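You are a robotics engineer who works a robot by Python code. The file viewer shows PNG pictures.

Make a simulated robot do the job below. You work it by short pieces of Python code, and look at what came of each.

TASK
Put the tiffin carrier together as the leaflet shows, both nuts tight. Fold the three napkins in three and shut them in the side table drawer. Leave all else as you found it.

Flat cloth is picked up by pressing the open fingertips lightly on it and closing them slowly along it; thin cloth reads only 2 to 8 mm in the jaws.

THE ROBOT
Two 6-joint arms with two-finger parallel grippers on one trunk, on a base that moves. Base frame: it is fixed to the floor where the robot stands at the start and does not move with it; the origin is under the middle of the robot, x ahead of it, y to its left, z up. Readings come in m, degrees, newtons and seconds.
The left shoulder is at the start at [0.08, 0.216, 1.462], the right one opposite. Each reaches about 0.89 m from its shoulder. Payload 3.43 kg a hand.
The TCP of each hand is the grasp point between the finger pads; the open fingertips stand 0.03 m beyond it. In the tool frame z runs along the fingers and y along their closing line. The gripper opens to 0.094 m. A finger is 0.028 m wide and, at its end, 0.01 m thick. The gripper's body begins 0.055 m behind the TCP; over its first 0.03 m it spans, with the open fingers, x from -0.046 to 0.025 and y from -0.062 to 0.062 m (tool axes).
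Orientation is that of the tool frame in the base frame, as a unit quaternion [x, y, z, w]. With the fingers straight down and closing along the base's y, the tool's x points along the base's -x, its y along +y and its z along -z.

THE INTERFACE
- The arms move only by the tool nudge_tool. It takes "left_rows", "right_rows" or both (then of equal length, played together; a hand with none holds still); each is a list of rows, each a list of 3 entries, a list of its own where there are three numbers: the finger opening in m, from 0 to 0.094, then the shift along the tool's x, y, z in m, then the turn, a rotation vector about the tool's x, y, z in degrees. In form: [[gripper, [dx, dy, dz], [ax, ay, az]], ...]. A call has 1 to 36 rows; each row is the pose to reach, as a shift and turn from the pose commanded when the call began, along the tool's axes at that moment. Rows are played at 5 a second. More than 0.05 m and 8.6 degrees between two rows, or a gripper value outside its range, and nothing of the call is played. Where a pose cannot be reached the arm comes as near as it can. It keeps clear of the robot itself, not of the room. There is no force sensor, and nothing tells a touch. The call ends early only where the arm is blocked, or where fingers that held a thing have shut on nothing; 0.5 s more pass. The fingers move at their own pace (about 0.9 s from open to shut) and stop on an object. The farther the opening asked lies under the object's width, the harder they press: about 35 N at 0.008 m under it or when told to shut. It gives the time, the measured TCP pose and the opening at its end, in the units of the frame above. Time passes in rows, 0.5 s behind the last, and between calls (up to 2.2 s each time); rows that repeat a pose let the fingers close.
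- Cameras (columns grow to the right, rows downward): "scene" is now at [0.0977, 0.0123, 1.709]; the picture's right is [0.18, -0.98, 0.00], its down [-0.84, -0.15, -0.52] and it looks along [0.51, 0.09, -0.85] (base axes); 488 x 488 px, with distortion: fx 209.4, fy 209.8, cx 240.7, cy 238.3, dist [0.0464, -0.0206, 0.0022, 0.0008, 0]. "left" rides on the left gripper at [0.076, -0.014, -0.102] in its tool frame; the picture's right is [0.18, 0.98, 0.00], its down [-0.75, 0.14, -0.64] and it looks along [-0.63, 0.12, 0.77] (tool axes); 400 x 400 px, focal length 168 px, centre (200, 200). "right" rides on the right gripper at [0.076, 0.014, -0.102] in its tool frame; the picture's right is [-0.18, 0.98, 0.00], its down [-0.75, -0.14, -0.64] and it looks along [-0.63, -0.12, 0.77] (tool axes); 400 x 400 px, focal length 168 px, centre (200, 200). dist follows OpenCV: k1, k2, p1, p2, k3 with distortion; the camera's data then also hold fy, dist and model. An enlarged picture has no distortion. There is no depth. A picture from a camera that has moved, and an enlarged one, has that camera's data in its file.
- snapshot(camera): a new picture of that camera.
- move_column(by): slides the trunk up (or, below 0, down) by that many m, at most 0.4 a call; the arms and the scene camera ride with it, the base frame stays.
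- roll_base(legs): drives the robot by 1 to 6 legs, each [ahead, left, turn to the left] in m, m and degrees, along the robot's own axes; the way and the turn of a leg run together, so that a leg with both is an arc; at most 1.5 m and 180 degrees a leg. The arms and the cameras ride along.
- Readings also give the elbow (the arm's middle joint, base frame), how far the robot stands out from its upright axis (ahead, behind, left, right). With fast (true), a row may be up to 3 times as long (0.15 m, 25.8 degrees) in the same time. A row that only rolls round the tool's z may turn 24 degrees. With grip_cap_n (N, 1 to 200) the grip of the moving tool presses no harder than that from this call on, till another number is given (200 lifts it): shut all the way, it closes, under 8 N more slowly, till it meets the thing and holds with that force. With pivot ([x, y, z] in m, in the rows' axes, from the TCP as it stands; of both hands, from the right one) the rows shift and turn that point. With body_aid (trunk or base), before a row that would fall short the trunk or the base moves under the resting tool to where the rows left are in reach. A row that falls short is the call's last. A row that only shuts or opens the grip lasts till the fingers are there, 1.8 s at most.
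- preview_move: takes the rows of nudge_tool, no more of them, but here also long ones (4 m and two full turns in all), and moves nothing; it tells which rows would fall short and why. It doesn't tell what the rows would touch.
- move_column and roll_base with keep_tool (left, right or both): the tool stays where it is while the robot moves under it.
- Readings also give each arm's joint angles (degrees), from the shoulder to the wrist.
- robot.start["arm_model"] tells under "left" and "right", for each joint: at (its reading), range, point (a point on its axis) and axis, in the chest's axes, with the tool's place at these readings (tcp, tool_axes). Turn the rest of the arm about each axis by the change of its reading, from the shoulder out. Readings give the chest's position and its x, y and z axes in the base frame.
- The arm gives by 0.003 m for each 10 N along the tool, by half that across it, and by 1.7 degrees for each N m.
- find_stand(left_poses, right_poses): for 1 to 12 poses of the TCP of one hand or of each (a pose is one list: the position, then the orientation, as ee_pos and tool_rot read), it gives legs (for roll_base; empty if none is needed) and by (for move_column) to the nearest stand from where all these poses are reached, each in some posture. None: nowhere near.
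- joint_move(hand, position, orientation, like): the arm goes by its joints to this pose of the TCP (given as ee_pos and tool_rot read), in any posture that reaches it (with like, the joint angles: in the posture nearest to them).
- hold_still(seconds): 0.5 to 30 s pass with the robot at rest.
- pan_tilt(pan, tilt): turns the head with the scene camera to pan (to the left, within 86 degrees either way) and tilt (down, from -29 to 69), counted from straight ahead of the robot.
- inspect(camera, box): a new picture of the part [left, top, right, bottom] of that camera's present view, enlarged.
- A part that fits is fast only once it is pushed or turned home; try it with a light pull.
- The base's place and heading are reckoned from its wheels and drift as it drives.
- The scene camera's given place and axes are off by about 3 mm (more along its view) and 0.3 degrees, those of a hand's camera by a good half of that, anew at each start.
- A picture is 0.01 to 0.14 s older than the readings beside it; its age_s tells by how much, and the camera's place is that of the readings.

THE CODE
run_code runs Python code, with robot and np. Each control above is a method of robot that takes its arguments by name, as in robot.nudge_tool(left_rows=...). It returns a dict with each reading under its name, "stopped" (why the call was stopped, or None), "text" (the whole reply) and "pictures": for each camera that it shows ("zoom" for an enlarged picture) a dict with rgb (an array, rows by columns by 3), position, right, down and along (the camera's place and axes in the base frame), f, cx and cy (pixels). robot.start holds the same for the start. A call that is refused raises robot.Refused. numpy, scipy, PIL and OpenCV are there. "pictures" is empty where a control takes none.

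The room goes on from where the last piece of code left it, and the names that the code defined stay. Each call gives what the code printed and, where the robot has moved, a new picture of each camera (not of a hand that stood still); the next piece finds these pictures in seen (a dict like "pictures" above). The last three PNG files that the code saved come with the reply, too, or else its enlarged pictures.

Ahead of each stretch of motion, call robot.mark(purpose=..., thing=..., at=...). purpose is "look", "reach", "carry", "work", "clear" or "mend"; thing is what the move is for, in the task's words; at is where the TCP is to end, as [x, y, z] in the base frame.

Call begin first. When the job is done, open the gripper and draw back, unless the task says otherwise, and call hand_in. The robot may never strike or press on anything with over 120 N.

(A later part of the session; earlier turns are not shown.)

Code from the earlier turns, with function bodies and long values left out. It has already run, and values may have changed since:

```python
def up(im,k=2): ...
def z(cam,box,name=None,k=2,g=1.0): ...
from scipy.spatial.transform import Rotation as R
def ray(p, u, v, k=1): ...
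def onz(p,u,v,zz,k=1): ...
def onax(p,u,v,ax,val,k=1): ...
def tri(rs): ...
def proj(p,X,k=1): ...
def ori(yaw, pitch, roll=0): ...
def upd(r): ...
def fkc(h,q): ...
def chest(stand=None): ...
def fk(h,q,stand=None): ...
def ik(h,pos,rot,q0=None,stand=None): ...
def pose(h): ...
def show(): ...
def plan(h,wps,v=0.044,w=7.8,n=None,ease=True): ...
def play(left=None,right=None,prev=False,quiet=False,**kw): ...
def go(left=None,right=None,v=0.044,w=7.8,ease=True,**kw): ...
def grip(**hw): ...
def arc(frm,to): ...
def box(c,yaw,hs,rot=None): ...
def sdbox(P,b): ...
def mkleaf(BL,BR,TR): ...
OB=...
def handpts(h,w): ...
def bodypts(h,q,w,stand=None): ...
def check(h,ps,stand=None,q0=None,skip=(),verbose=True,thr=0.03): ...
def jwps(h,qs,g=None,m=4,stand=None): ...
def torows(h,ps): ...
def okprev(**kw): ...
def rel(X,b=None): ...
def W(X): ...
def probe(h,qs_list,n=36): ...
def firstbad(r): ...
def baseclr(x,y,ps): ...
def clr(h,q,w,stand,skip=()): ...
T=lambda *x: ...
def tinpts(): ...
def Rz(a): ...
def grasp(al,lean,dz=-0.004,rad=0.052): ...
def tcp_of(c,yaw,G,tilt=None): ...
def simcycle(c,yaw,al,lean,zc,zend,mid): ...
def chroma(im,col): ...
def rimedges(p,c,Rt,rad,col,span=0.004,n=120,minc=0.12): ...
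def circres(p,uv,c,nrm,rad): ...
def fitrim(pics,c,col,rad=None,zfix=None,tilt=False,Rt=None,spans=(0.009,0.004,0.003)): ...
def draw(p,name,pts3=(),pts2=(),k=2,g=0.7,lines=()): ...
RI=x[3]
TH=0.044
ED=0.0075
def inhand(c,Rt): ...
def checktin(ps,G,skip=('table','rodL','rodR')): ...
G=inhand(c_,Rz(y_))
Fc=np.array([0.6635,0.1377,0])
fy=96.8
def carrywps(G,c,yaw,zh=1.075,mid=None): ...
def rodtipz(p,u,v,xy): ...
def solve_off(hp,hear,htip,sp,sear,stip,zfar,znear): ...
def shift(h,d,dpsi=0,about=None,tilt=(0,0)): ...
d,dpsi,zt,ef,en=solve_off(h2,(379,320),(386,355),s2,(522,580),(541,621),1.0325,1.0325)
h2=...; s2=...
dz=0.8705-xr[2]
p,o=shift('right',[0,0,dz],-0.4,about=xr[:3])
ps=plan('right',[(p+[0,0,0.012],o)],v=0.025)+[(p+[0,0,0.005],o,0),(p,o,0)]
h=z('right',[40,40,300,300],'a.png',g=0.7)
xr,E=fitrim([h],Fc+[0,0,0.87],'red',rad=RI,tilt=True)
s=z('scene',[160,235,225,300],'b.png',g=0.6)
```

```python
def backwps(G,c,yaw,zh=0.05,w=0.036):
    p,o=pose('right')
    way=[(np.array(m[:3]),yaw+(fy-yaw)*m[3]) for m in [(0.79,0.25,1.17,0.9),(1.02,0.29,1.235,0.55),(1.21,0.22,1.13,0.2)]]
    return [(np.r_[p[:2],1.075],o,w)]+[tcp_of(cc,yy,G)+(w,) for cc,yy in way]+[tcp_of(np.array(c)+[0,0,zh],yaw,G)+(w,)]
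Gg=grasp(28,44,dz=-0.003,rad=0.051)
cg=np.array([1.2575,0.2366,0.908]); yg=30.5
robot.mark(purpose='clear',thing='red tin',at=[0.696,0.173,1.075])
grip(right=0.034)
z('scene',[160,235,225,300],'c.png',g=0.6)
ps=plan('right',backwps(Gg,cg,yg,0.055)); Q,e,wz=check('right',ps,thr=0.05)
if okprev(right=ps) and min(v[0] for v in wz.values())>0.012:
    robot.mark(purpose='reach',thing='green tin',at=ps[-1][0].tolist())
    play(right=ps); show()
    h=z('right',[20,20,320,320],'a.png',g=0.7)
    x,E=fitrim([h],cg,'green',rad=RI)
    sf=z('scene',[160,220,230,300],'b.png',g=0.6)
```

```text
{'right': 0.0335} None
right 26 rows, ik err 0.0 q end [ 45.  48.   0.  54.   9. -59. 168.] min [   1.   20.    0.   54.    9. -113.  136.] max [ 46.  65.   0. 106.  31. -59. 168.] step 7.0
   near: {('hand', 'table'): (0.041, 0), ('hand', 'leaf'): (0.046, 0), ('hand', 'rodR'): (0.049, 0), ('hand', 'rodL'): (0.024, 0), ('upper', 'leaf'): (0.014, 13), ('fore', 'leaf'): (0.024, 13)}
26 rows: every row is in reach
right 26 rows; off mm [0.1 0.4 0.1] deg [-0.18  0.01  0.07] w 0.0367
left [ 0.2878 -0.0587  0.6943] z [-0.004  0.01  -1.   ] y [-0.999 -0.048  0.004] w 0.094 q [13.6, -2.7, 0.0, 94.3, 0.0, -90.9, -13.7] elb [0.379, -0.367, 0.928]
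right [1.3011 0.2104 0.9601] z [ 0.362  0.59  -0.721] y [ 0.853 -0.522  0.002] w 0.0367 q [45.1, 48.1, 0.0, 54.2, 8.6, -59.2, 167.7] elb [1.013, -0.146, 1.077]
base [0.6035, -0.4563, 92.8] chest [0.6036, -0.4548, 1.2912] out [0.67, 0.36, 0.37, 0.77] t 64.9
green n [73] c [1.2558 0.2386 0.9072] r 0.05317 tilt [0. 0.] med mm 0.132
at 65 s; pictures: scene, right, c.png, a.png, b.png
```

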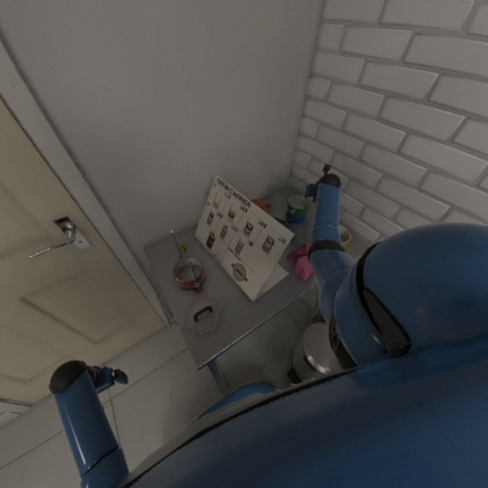

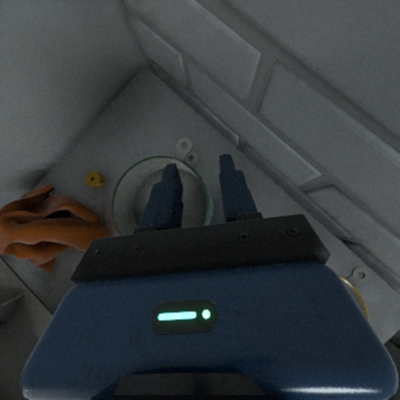

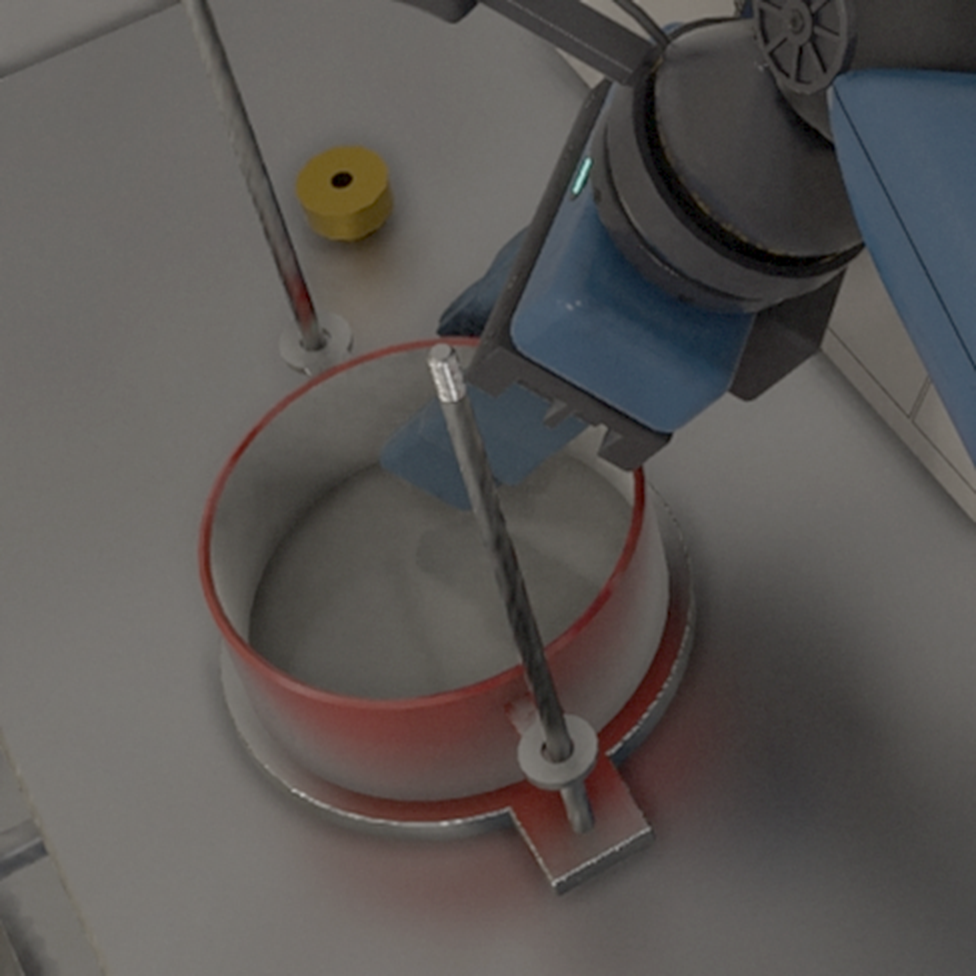

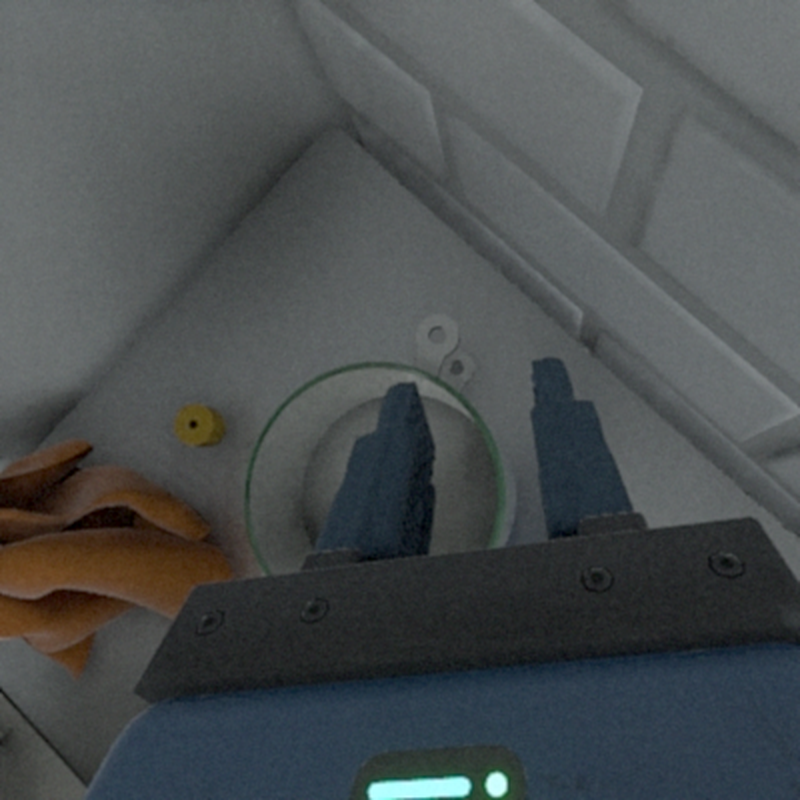

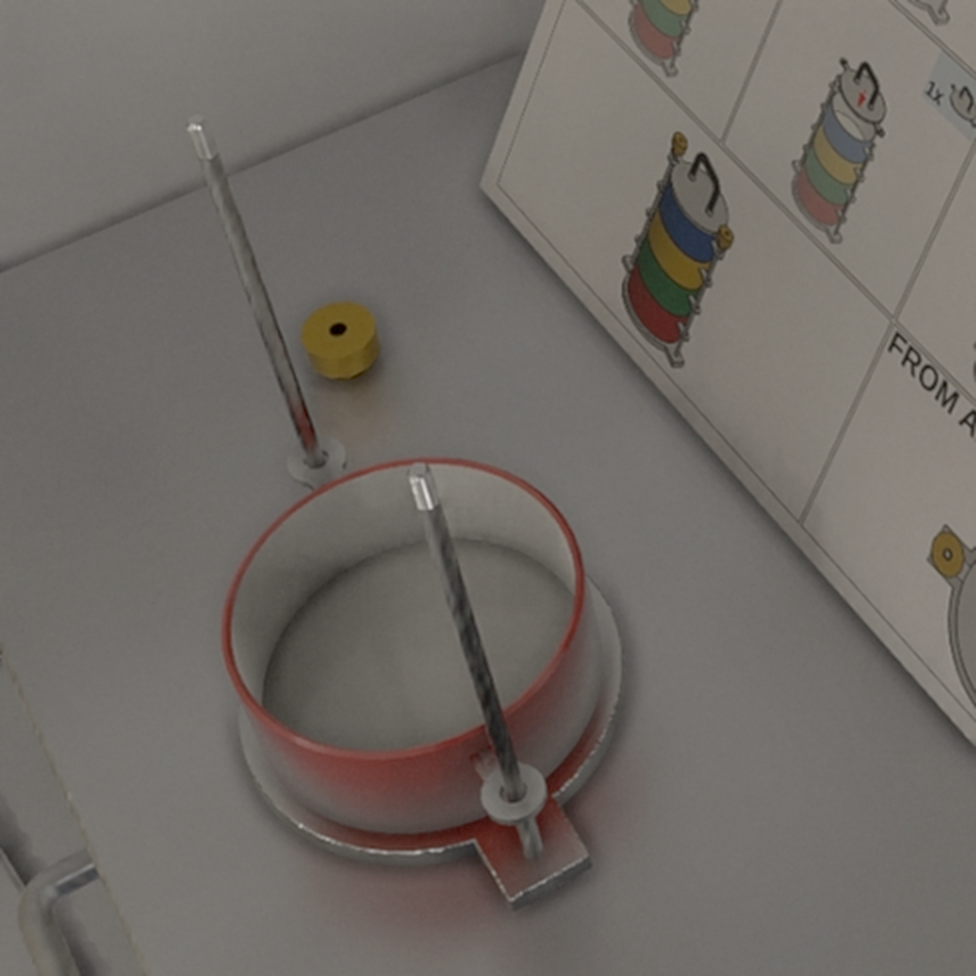

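```python
def grasp(al,lean,dz=-0.003,rad=0.051,back=0.0035):
    return Rz(al).apply([-back,-rad,0])+[0,0,dz], ori(al,lean,180)
def earyaw(p,uv,c): 
    e=onz(p,*uv,c[2]-ED,2); print('ear',e,np.linalg.norm((e-c)[:2])); return np.degrees(np.arctan2(*(e-c)[1::-1]))
cg=x[:3].copy(); yg=earyaw(h,(437,335),cg); print(yg, 'blue',earyaw(h,(457,369),cg-[0,0,TH]),'nut',onz(h,193,424,0.839,2))
def picktin(c,yaw,G,col):
    p,o=tcp_of(c,yaw,G)
    ps=plan('right',[(p+[0,0,0.034],o,0.036),(p,o,0.034)],v=0.025)
    check('right',ps)
    if not okprev(right=ps): return
    robot.mark(purpose='reach',thing=col+' tin',at=p.tolist())
    play(right=ps+[(p,o,0.0)]*4)
    h=z('right',[40,40,300,300],'a.png',g=0.7)
    x,E=fitrim([h],c,col,rad=RI,tilt=True)
    return h,x
Gg=grasp(28,44)
h,x=picktin(cg,yg,Gg,'green')
```

```text
ear [1.3202 0.2751 0.8997] 0.07398850781143078
ear [1.3201 0.2735 0.8557] 0.07311205122965272
29.52490204823548 blue 28.509634002865884 nut [1.1771 0.3611 0.839 ]
right 4 rows, ik err 0.0 q end [ 45.  46.   0.  47.   8. -50. 168.] min [ 45.  46.   0.  47.   8. -58. 168.] max [ 45.  47.   0.  54.   8. -50. 169.] step 3.0
   near: {}
4 rows: every row is in reach
right 8 rows; off mm [-0.3  0.6  0.2] deg [ 0.12 -0.22  0.26] w 0.0133
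green n [75] c [1.2559 0.2399 0.9078] r 0.05317 tilt [-0.18  0.39] med mm 0.109
at 67 s; pictures: scene, right, a.png
```

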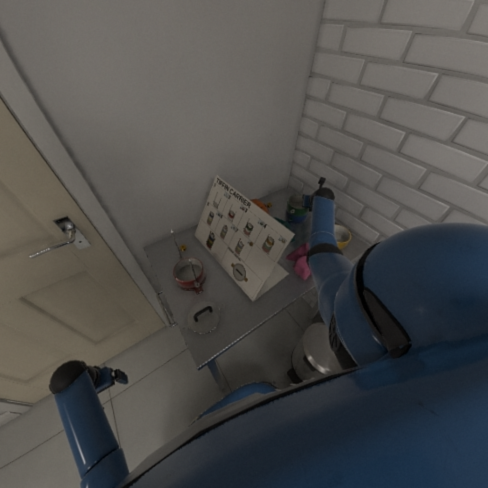

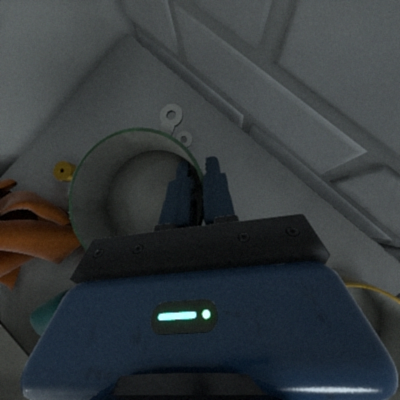

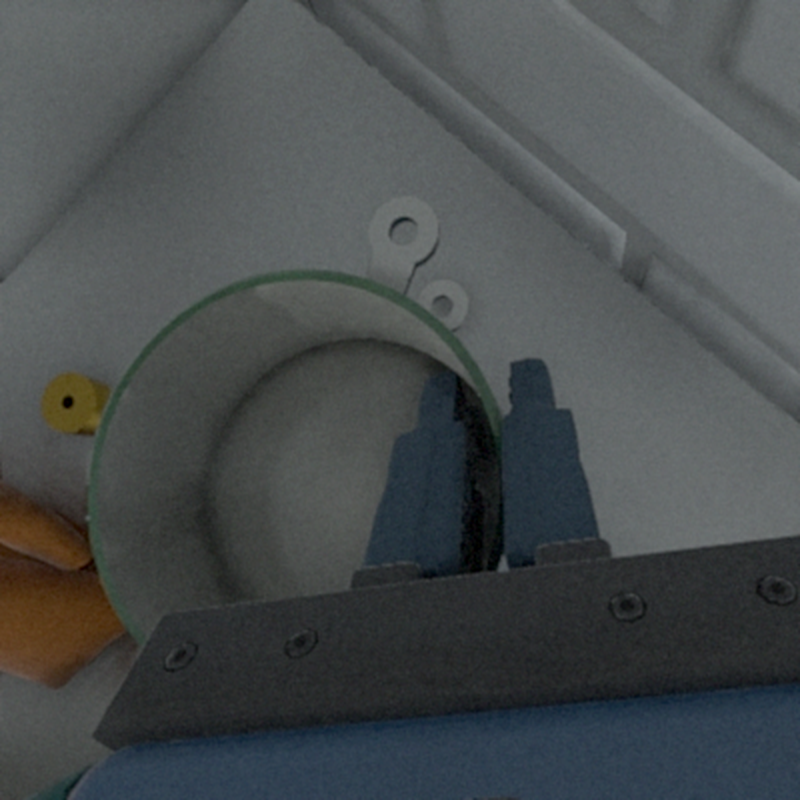

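```python
Fc=np.array([0.6610,0.1340,0]); fy=96.8
def carrytin(h,x,earuv,col,mid,zh=1.056):
    global G
    c=x[:3].copy(); yaw=earyaw(h,earuv,c); G=inhand(c,Rz(yaw))
    way=[(c+[0,0,0.045],yaw)]+[(np.array(m[:3]),yaw+(fy-yaw)*m[3]) for m in mid]+[(Fc+[0.003,0.004,1.105],fy),(Fc+[0,0,zh],fy)]
    ps=plan('right',[tcp_of(cc,yy,G) for cc,yy in way]); Q,e,wz=check('right',ps,thr=0.05); w2=checktin(ps,G)
    if okprev(right=ps) and min(v[0] for k,v in wz.items() if k[1]=='leaf')>0.025 and min(v[0] for v in w2.values())>0.012:
        robot.mark(purpose='carry',thing=col+' tin',at=ps[-1][0].tolist())
        play(right=ps); return lookins(col,zh)
def lookins(col,zr):
    h=z('right',[40,40,300,300])
    h2=z('right',[145,85,225,165],'a.png',g=0.8)
    s2=z('scene',[170,236,205,271],'b.png',g=0.7)
    xr,E=fitrim([h],Fc+[0,0,zr],col,rad=RI,tilt=True)
    return h2,s2,xr
MID=[(1.2,0.25,1.15,0.2),(1.01,0.31,1.26,0.55),(0.78,0.25,1.205,0.9)]
h2,s2,xr=carrytin(h,x,(404,231),'green',MID)
```

```text
ear [1.3206 0.2749 0.9003] 0.0735285726511981
right 24 rows, ik err 0.0 q end [  -1.   24.    0.  117.   22. -101.  160.] min [  -1.   24.    0.   52.    8. -110.  158.] max [ 45.  69.   0. 118.  27. -54. 169.] step 7.0
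   near: {('hand', 'rodR'): (0.045, 23), ('hand', 'rodL'): (0.036, 23), ('upper', 'leaf'): (0.033, 14), ('fore', 'leaf'): (0.041, 3)}
   tin near: {'teal': (0.036, 0)}
24 rows: every row is in reach
right 24 rows; off mm [0.1 2.7 1.1] deg [-0.02 -0.18 -0.44] w 0.0129
green n [71] c [0.6625 0.1362 1.0573] r 0.05317 tilt [ 0.05 -0.51] med mm 0.089
at 72 s; pictures: scene, right, a.png, b.png
```

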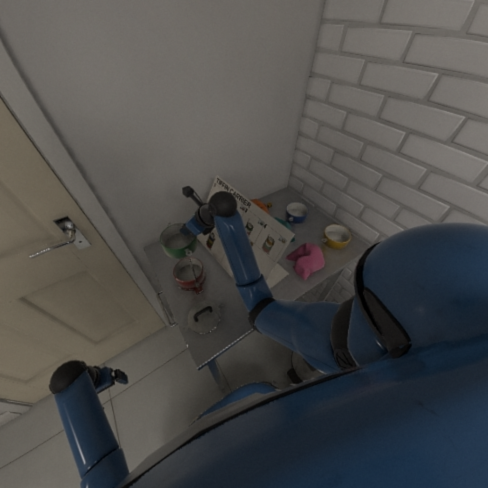

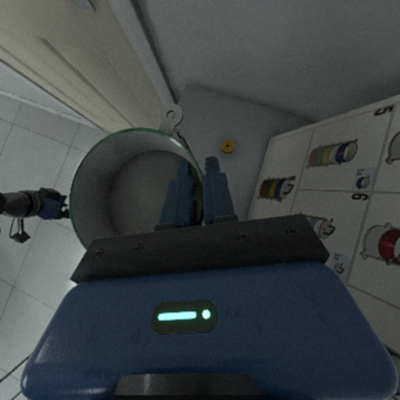

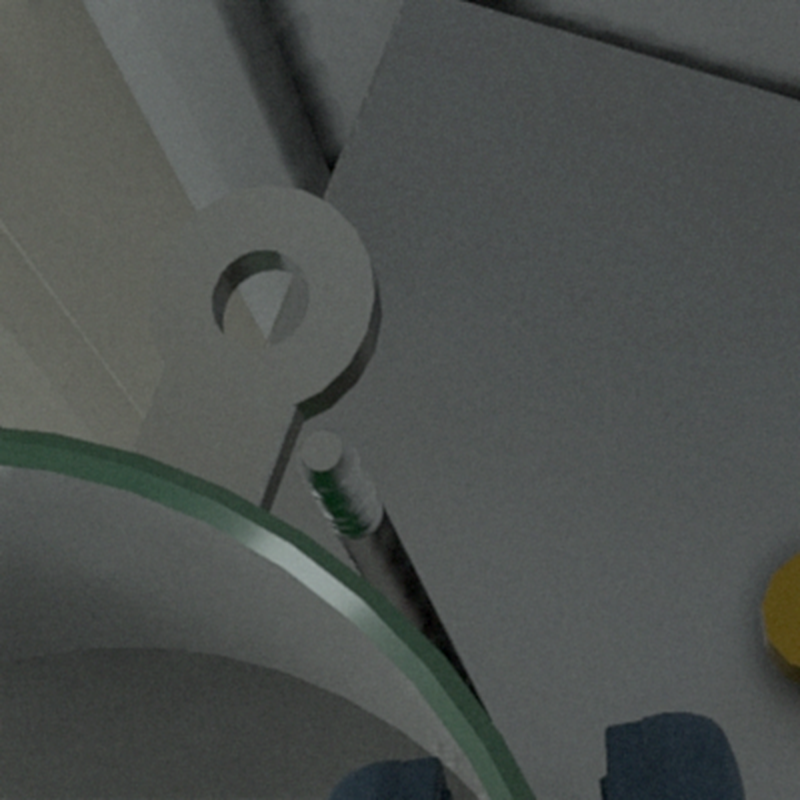

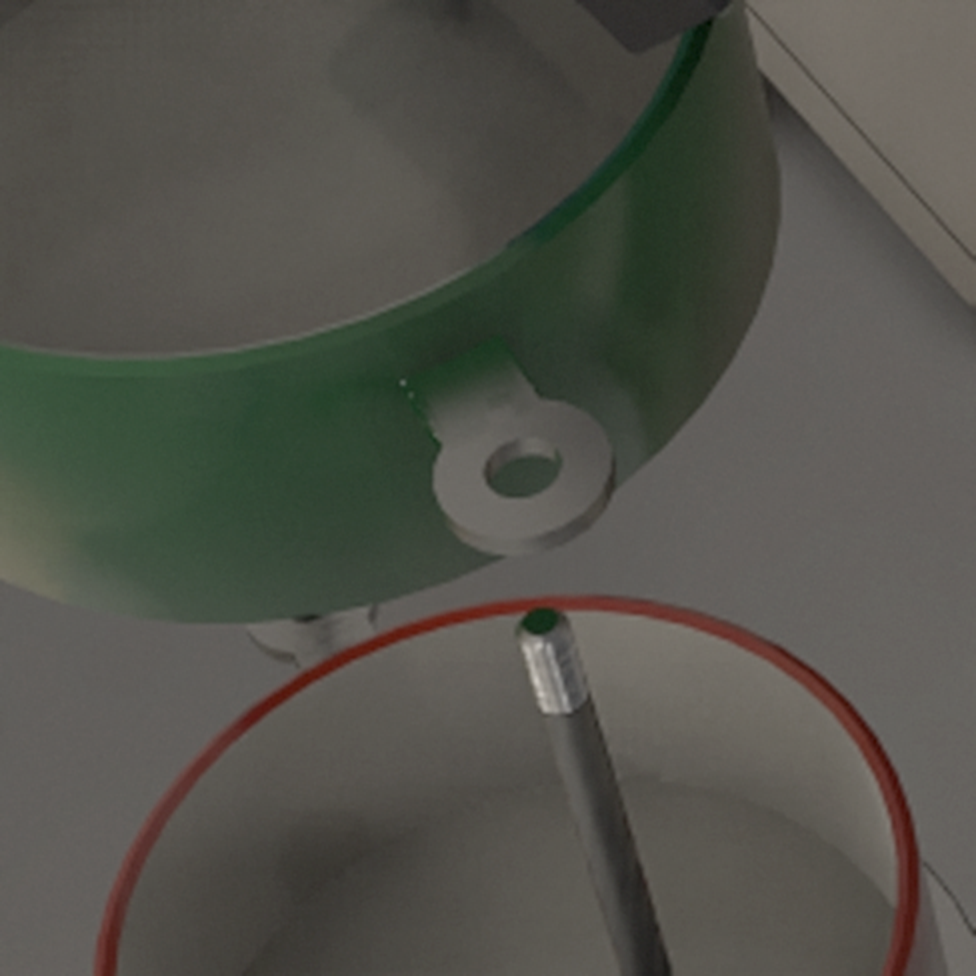

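```python
def thread(h2,hear,htip,s2,sear,stip,xr,depth=0.022,do=True):
    ze=xr[2]-ED
    d,dpsi,zt,ef,en=solve_off(h2,hear,htip,s2,sear,stip,ze,ze)
    if not do or np.linalg.norm(d[:2])>0.009 or abs(dpsi)>4 or abs(zt-1.025)>0.004: return False
    tl=-np.degrees(xr[4:6])*0.7
    p1,o=shift('right',[d[0],d[1],d[2]+0.008],dpsi,about=(ef+en)/2,tilt=tl)
    p0,_=pose('right')
    play(right=[(np.r_[p1[:2],(p0[2]+p1[2])/2],o,0),(p1+[0,0,0.002],o,0),(p1+[0,0,-0.002],o,0),(p1+[0,0,-0.006],o,0),(p1+[0,0,-0.011],o,0),(p1+[0,0,-0.018],o,0),(p1+[0,0,-0.008-depth],o,0)])
    z('right',[145,85,225,165],'a.png',g=0.8); z('scene',[170,236,205,271],'b.png',g=0.7)
    return True
thread(h2,(260,298),(322,451),s2,(523,468),(541,621),xr)
```

```text
ears [0.6543 0.2095 1.0498] [0.6765 0.0664 1.0498] zt 1.0263 far mm [ -0.2  -1.7 -23.5] near mm [ -3.   -2.  -23.5] dpsi -1.11
right 7 rows; off mm [ 0.4 -0.   4.7] deg [-1.28  0.96  0.7 ] w 0.0125
at 74 s; pictures: scene, right, a.png, b.png
```

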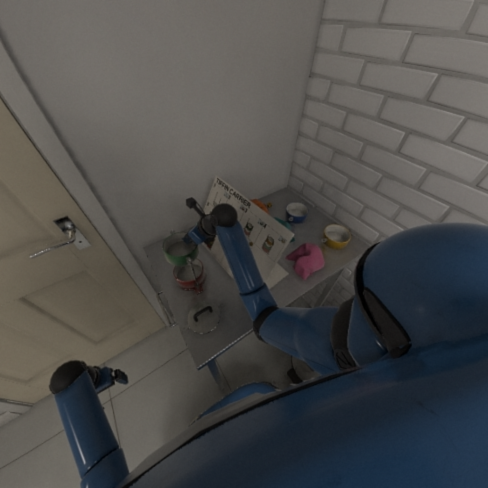

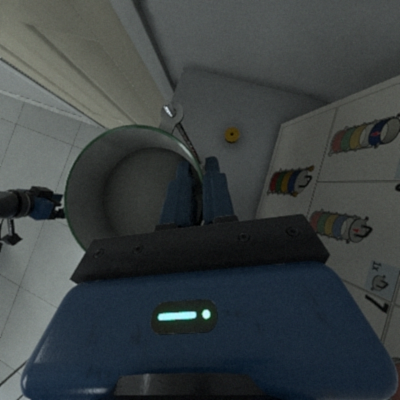

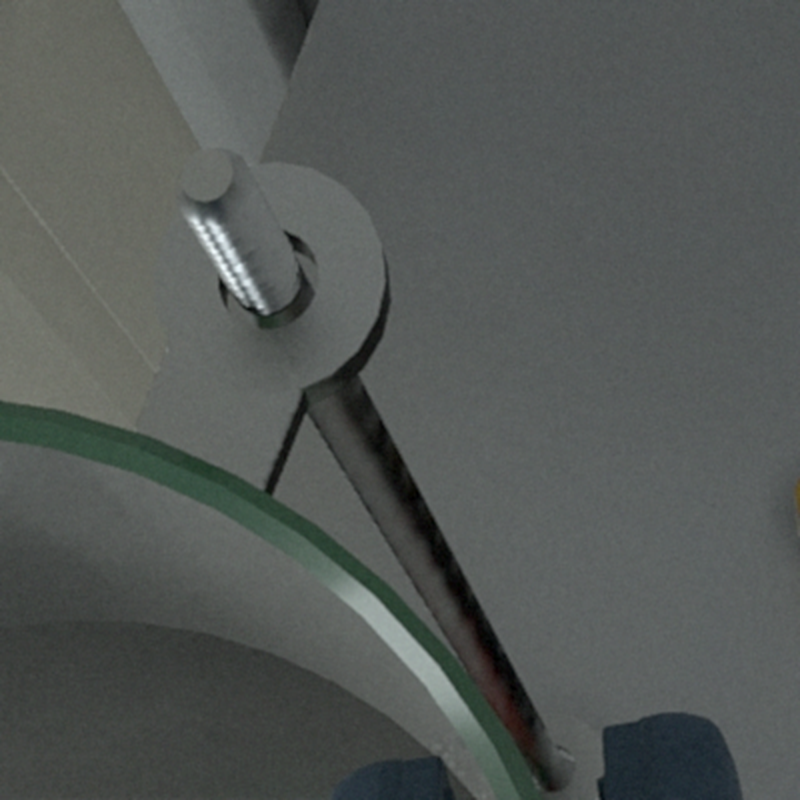

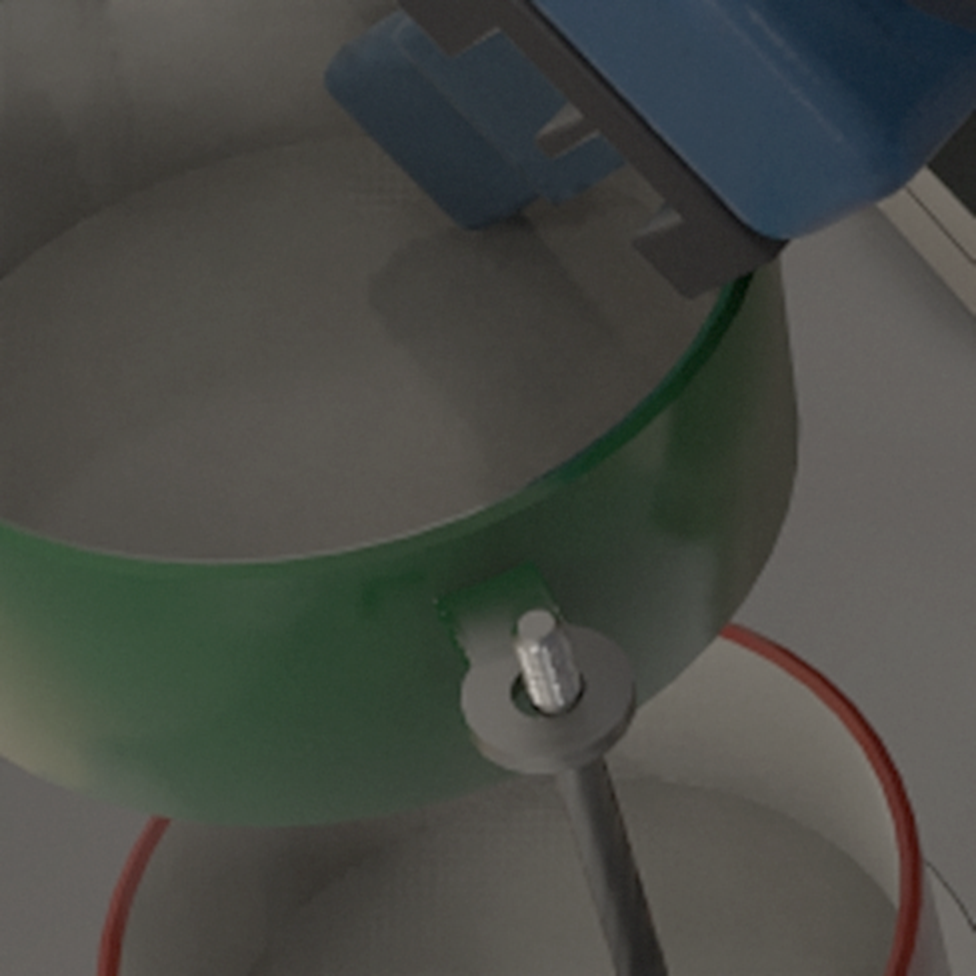

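```python
show()
p,o=pose('right'); print('cam from reading',p+o.apply([0.076,0.014,-0.102]),'cam now',seen['right']['position'])
h=z('right',[40,40,300,300],'a.png',g=0.7); xr2,E=fitrim([h],Fc+[0,0,1.02],'green',rad=RI,tilt=True)
s=z('scene',[150,205,225,305],'b.png',g=0.6); fitrim([s],Fc+[0,0,1.025],'green',rad=RI,tilt=True)
z('scene',[182,253,198,269],'c.png',g=0.7)
```

```text
left [ 0.2879 -0.0589  0.6943] z [-0.004  0.01  -1.   ] y [-0.999 -0.048  0.004] w 0.094 q [13.6, -2.7, 0.0, 94.2, 0.0, -90.9, -13.7] elb [0.379, -0.366, 0.928]
right [0.7042 0.1605 1.0127] z [-0.416  0.553 -0.722] y [ 0.816  0.578 -0.027] w 0.0125 q [-0.8, 20.3, 0.0, 114.3, 22.4, -95.5, 159.2] elb [0.805, -0.204, 0.964]
base [0.6035, -0.4563, 92.8] chest [0.6038, -0.4552, 1.2914] out [0.64, 0.36, 0.37, 0.33] t 74.2
cam from reading [0.7275 0.1578 1.1385] cam now [0.7291 0.159  1.138 ]
green n [71] c [0.6611 0.1349 1.0199] r 0.05317 tilt [-1.66  3.23] med mm 0.09
green n [92] c [0.6655 0.136  1.0253] r 0.05317 tilt [-0.38  4.41] med mm 0.077
at 74 s; pictures: a.png, b.png, c.png
```

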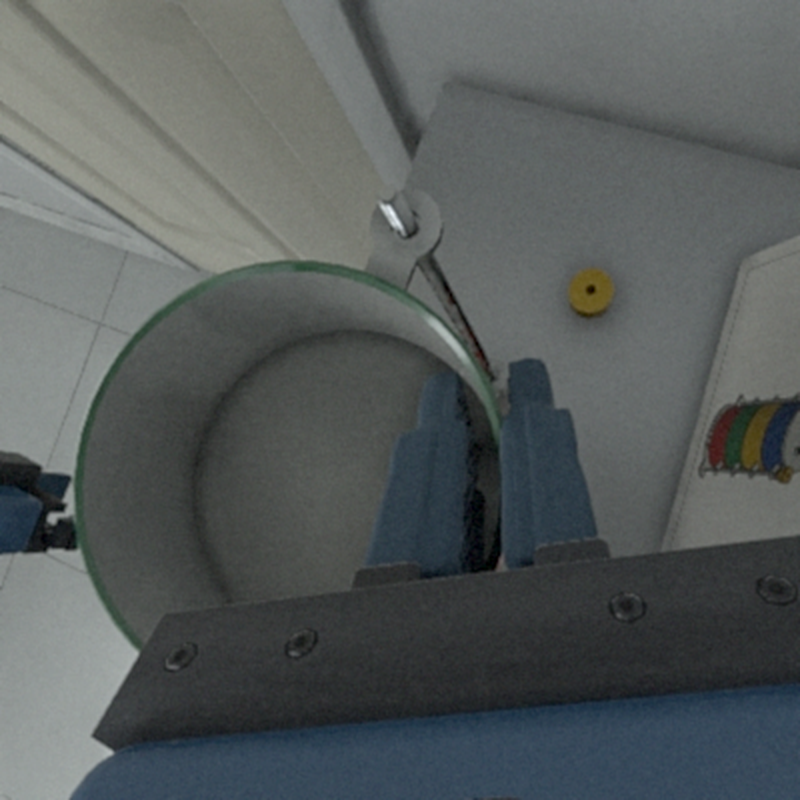

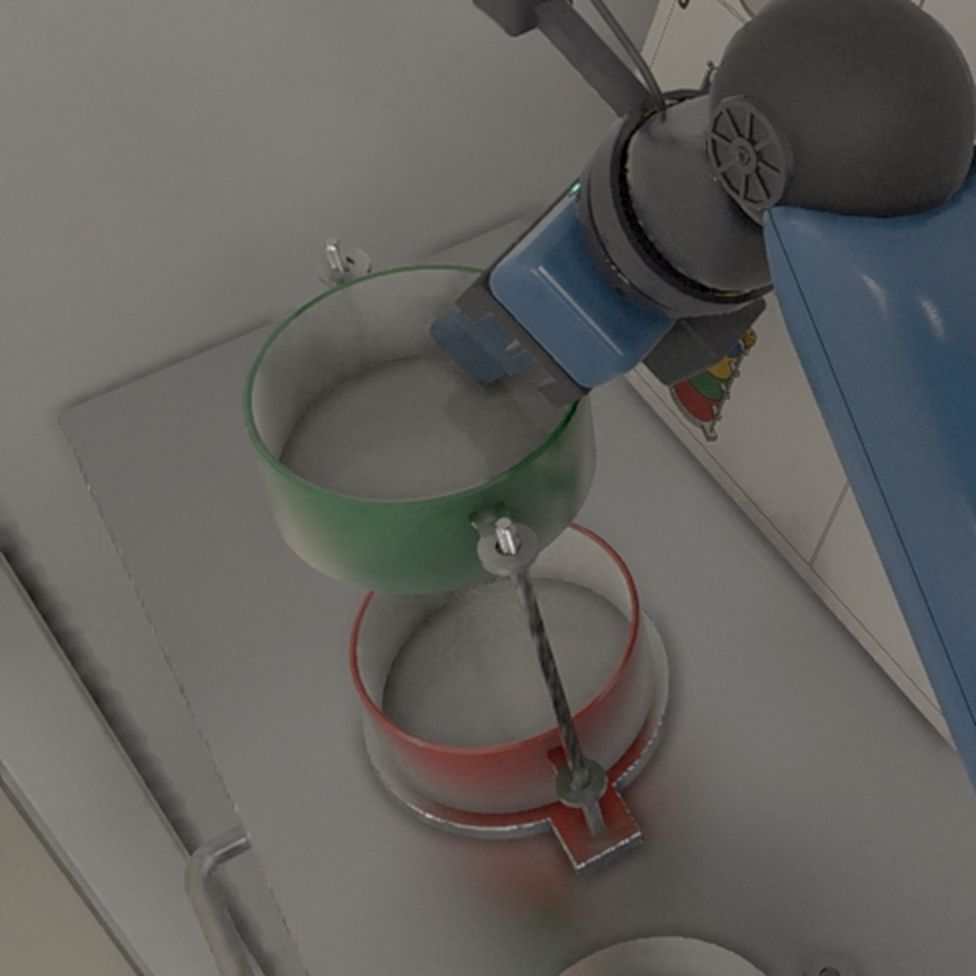

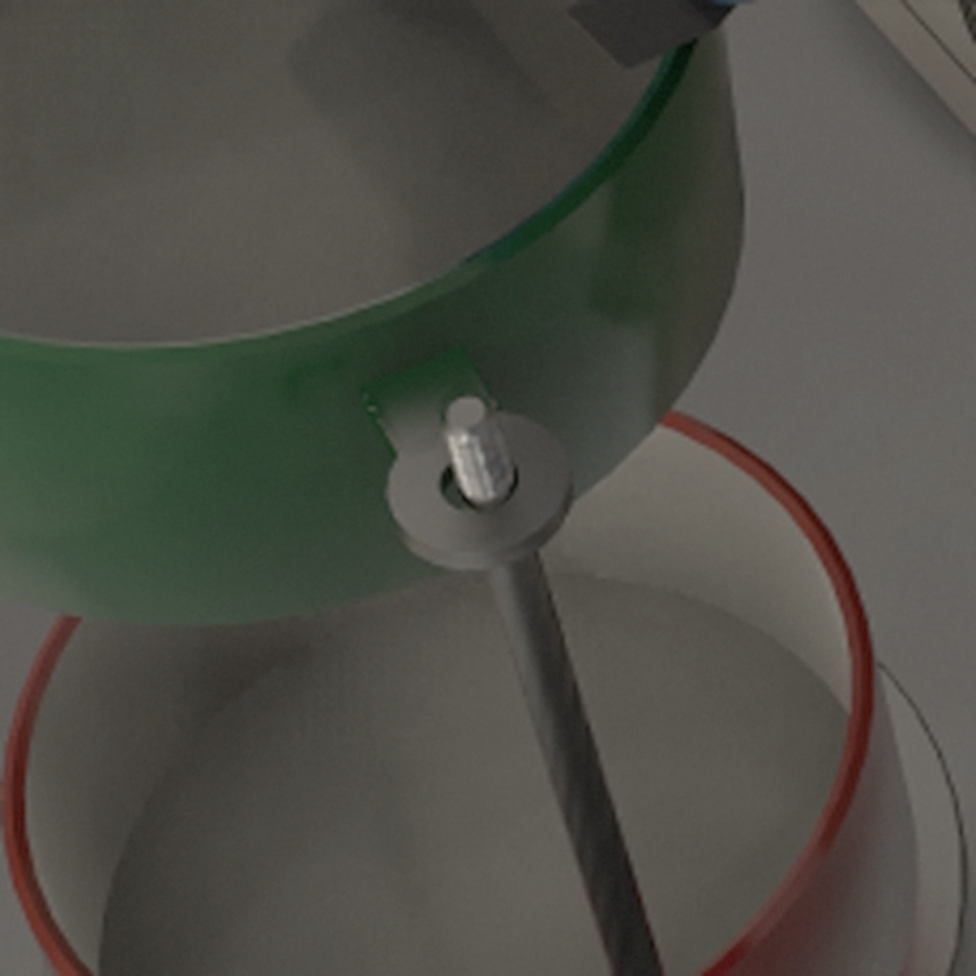

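```python
robot.mark(purpose='mend',thing='green tin',at=(pose('right')[0]+[0,0,0.006]).tolist())
p,o=shift('right',[0,0,0.0115],0.4,about=[0.654,0.208,1.01])
play(right=[(p,o,0)],quiet=True); show()
h2,s2,xr=lookins('green',1.022)
```

```text
right 1 rows; off mm [-0.6 -0.6 -4.6] deg [ 1.18 -0.73 -0.37] w 0.0121
left [ 0.2877 -0.0588  0.694 ] z [-0.004  0.01  -1.   ] y [-0.999 -0.048  0.004] w 0.094 q [13.6, -2.7, 0.0, 94.3, 0.0, -90.9, -13.7] elb [0.379, -0.367, 0.927]
right [0.7039 0.1603 1.0196] z [-0.407  0.568 -0.716] y [ 0.816  0.578 -0.005] w 0.0121 q [-1.0, 20.4, 0.0, 115.4, 21.6, -95.8, 158.8] elb [0.804, -0.204, 0.965]
base [0.6034, -0.4564, 92.8] chest [0.6033, -0.4545, 1.2911] out [0.64, 0.36, 0.37, 0.33] t 74.8
green n [67] c [0.6613 0.1339 1.0237] r 0.05317 tilt [1.9  1.51] med mm 0.095
at 75 s; pictures: scene, right, a.png, b.png
```

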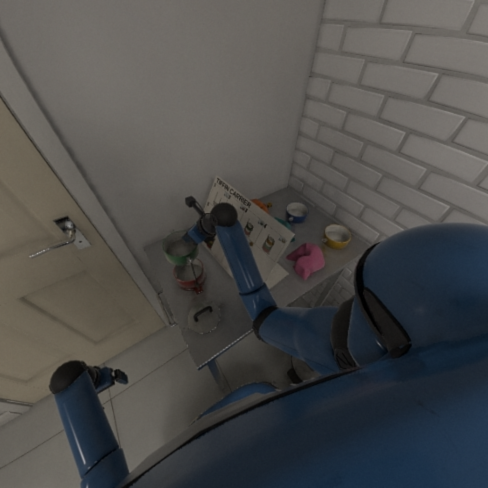

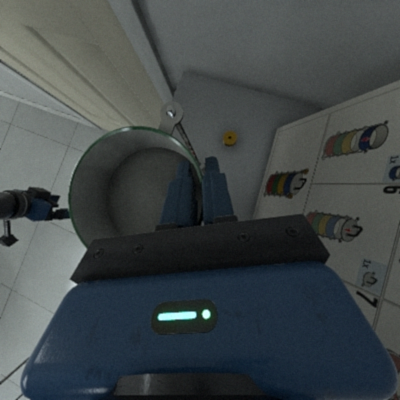

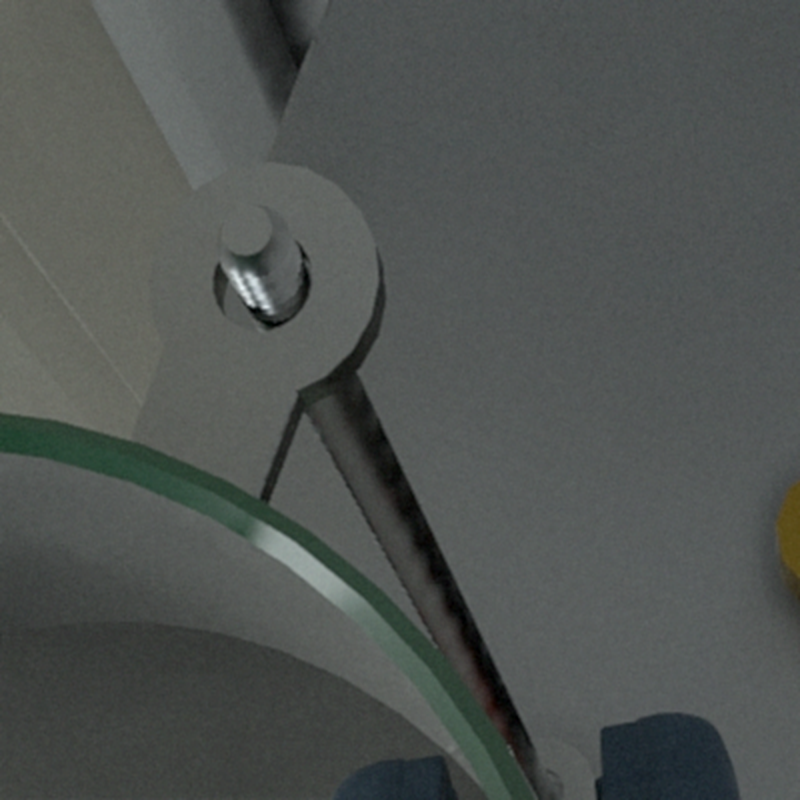

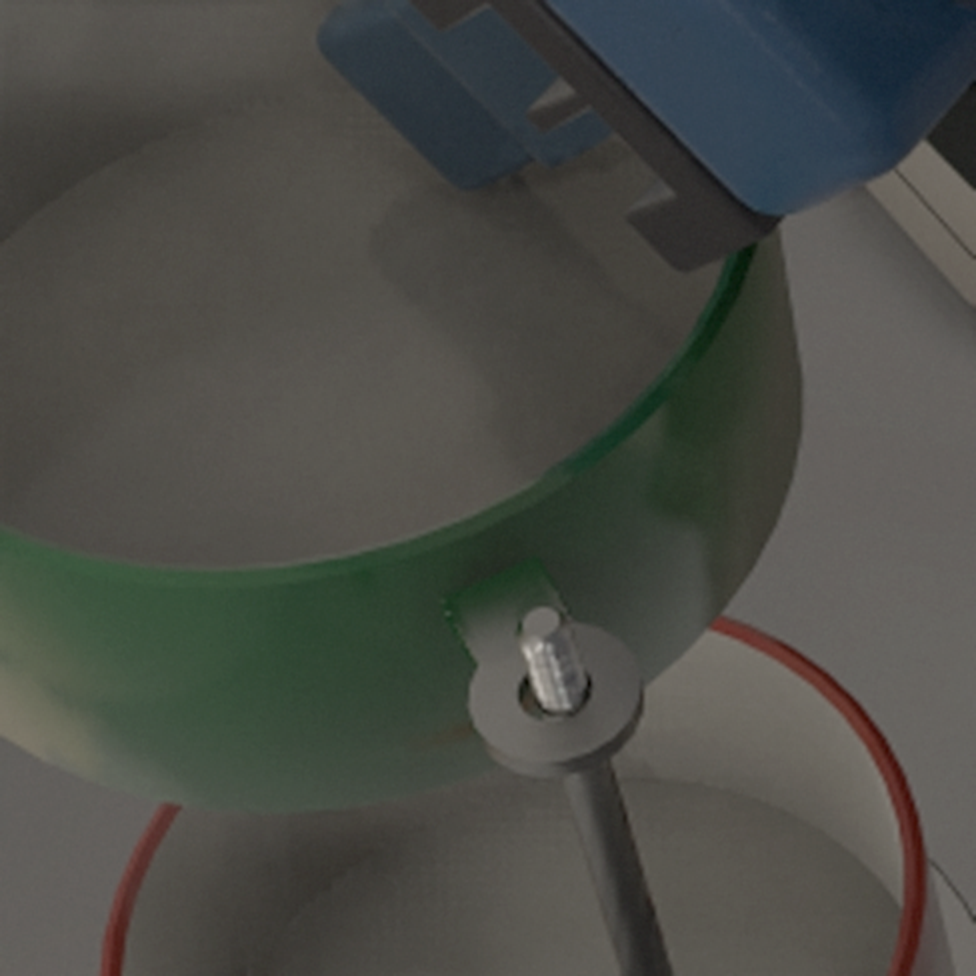

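```python
ze=xr[2]-ED
df=onz(h2,268,285,1.019,2)-onz(h2,262,279,1.019,2); dn=onz(s2,558,692,1.014,2)-onz(s2,554,695,1.014,2); print(df,dn)
p,o=shift('right',[0.0005,0.0,0],0,about=np.r_[xr[:2],ze],tilt=(-1.8,-1.4))
robot.mark(purpose='carry',thing='green tin',at=(p-[0,0,0.016]).tolist())
play(right=[(p,o,0)]+[(p-[0,0,d],o,0) for d in(0.002,0.005,0.008,0.012,0.016)]); show()
h2,s2,xr=lookins('green',1.008)
```

```text
[ 0.0007 -0.0002  0.    ] [0.0005 0.0002 0.    ]
right 6 rows; off mm [0.1 0.7 0.2] deg [ 0.06 -0.07  0.02] w 0.0121
left [ 0.2879 -0.0588  0.694 ] z [-0.004  0.01  -1.   ] y [-0.999 -0.048  0.004] w 0.094 q [13.6, -2.7, 0.0, 94.3, 0.0, -90.9, -13.7] elb [0.379, -0.367, 0.928]
right [0.7044 0.1611 1.004 ] z [-0.388  0.546 -0.743] y [ 0.816  0.578 -0.002] w 0.0121 q [-1.5, 20.1, 0.0, 113.6, 20.3, -95.7, 158.1] elb [0.803, -0.205, 0.964]
base [0.6035, -0.4563, 92.8] chest [0.6035, -0.4546, 1.2912] out [0.64, 0.36, 0.37, 0.33] t 76.3
green n [68] c [0.6604 0.1353 1.0062] r 0.05317 tilt [-0.71 -0.11] med mm 0.134
at 76 s; pictures: scene, right, a.png, b.png
```

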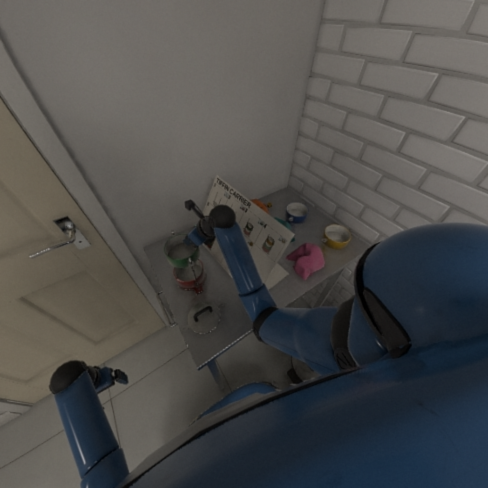

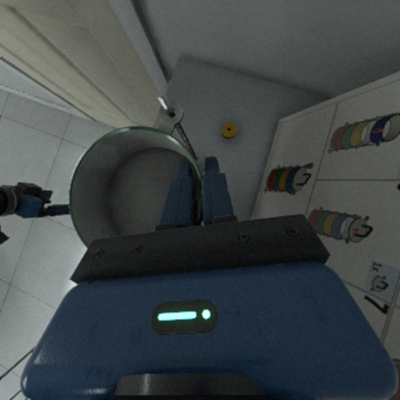

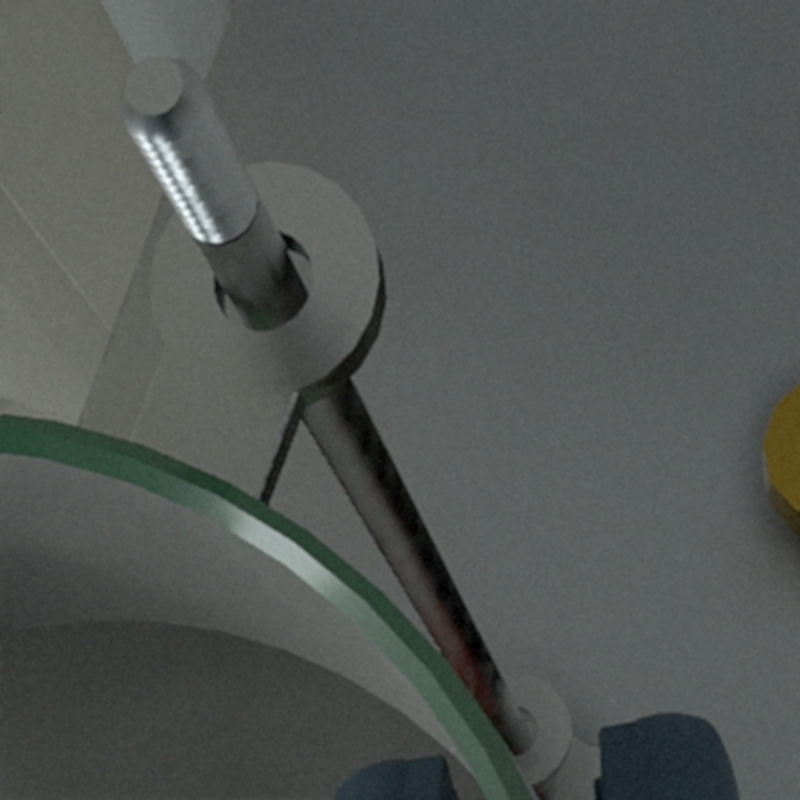

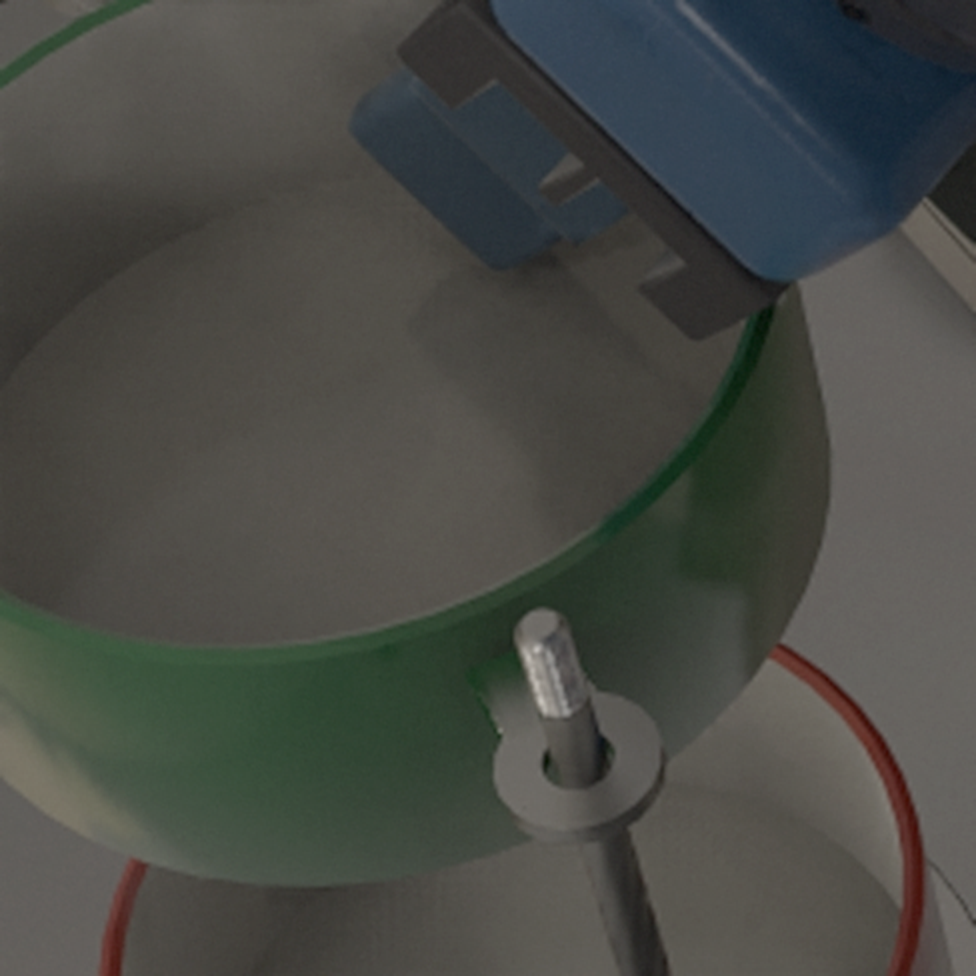

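```python
def lower(xr,zr,col,tilt=(0,0),dxy=(0,0)):
    p,o=shift('right',[dxy[0],dxy[1],zr-xr[2]],0,about=xr[:3]-[0,0,ED],tilt=tilt)
    ps=(plan('right',[(p+[0,0,0.012],o)],v=0.022) if xr[2]-zr>0.02 else [])+[(p+[0,0,0.005],o,0),(p,o,0)]
    robot.mark(purpose='carry',thing=col+' tin',at=p.tolist())
    play(right=ps)
    h=z('right',[40,40,300,300],'a.png',g=0.7); x,E=fitrim([h],Fc+[0,0,zr],col,rad=RI,tilt=True)
    z('scene',[155,225,225,295],'b.png',g=0.6); return x
x=lower(xr,0.9135,'green',tilt=(0.3,0),dxy=(0,-0.0004))
```

```text
right 7 rows; off mm [-0.4  0.2  1.7] deg [-0.28  0.28  0.03] w 0.0121
green n [69] c [0.6611 0.1347 0.9165] r 0.05317 tilt [0.19 0.57] med mm 0.098
at 78 s; pictures: scene, right, a.png, b.png
```

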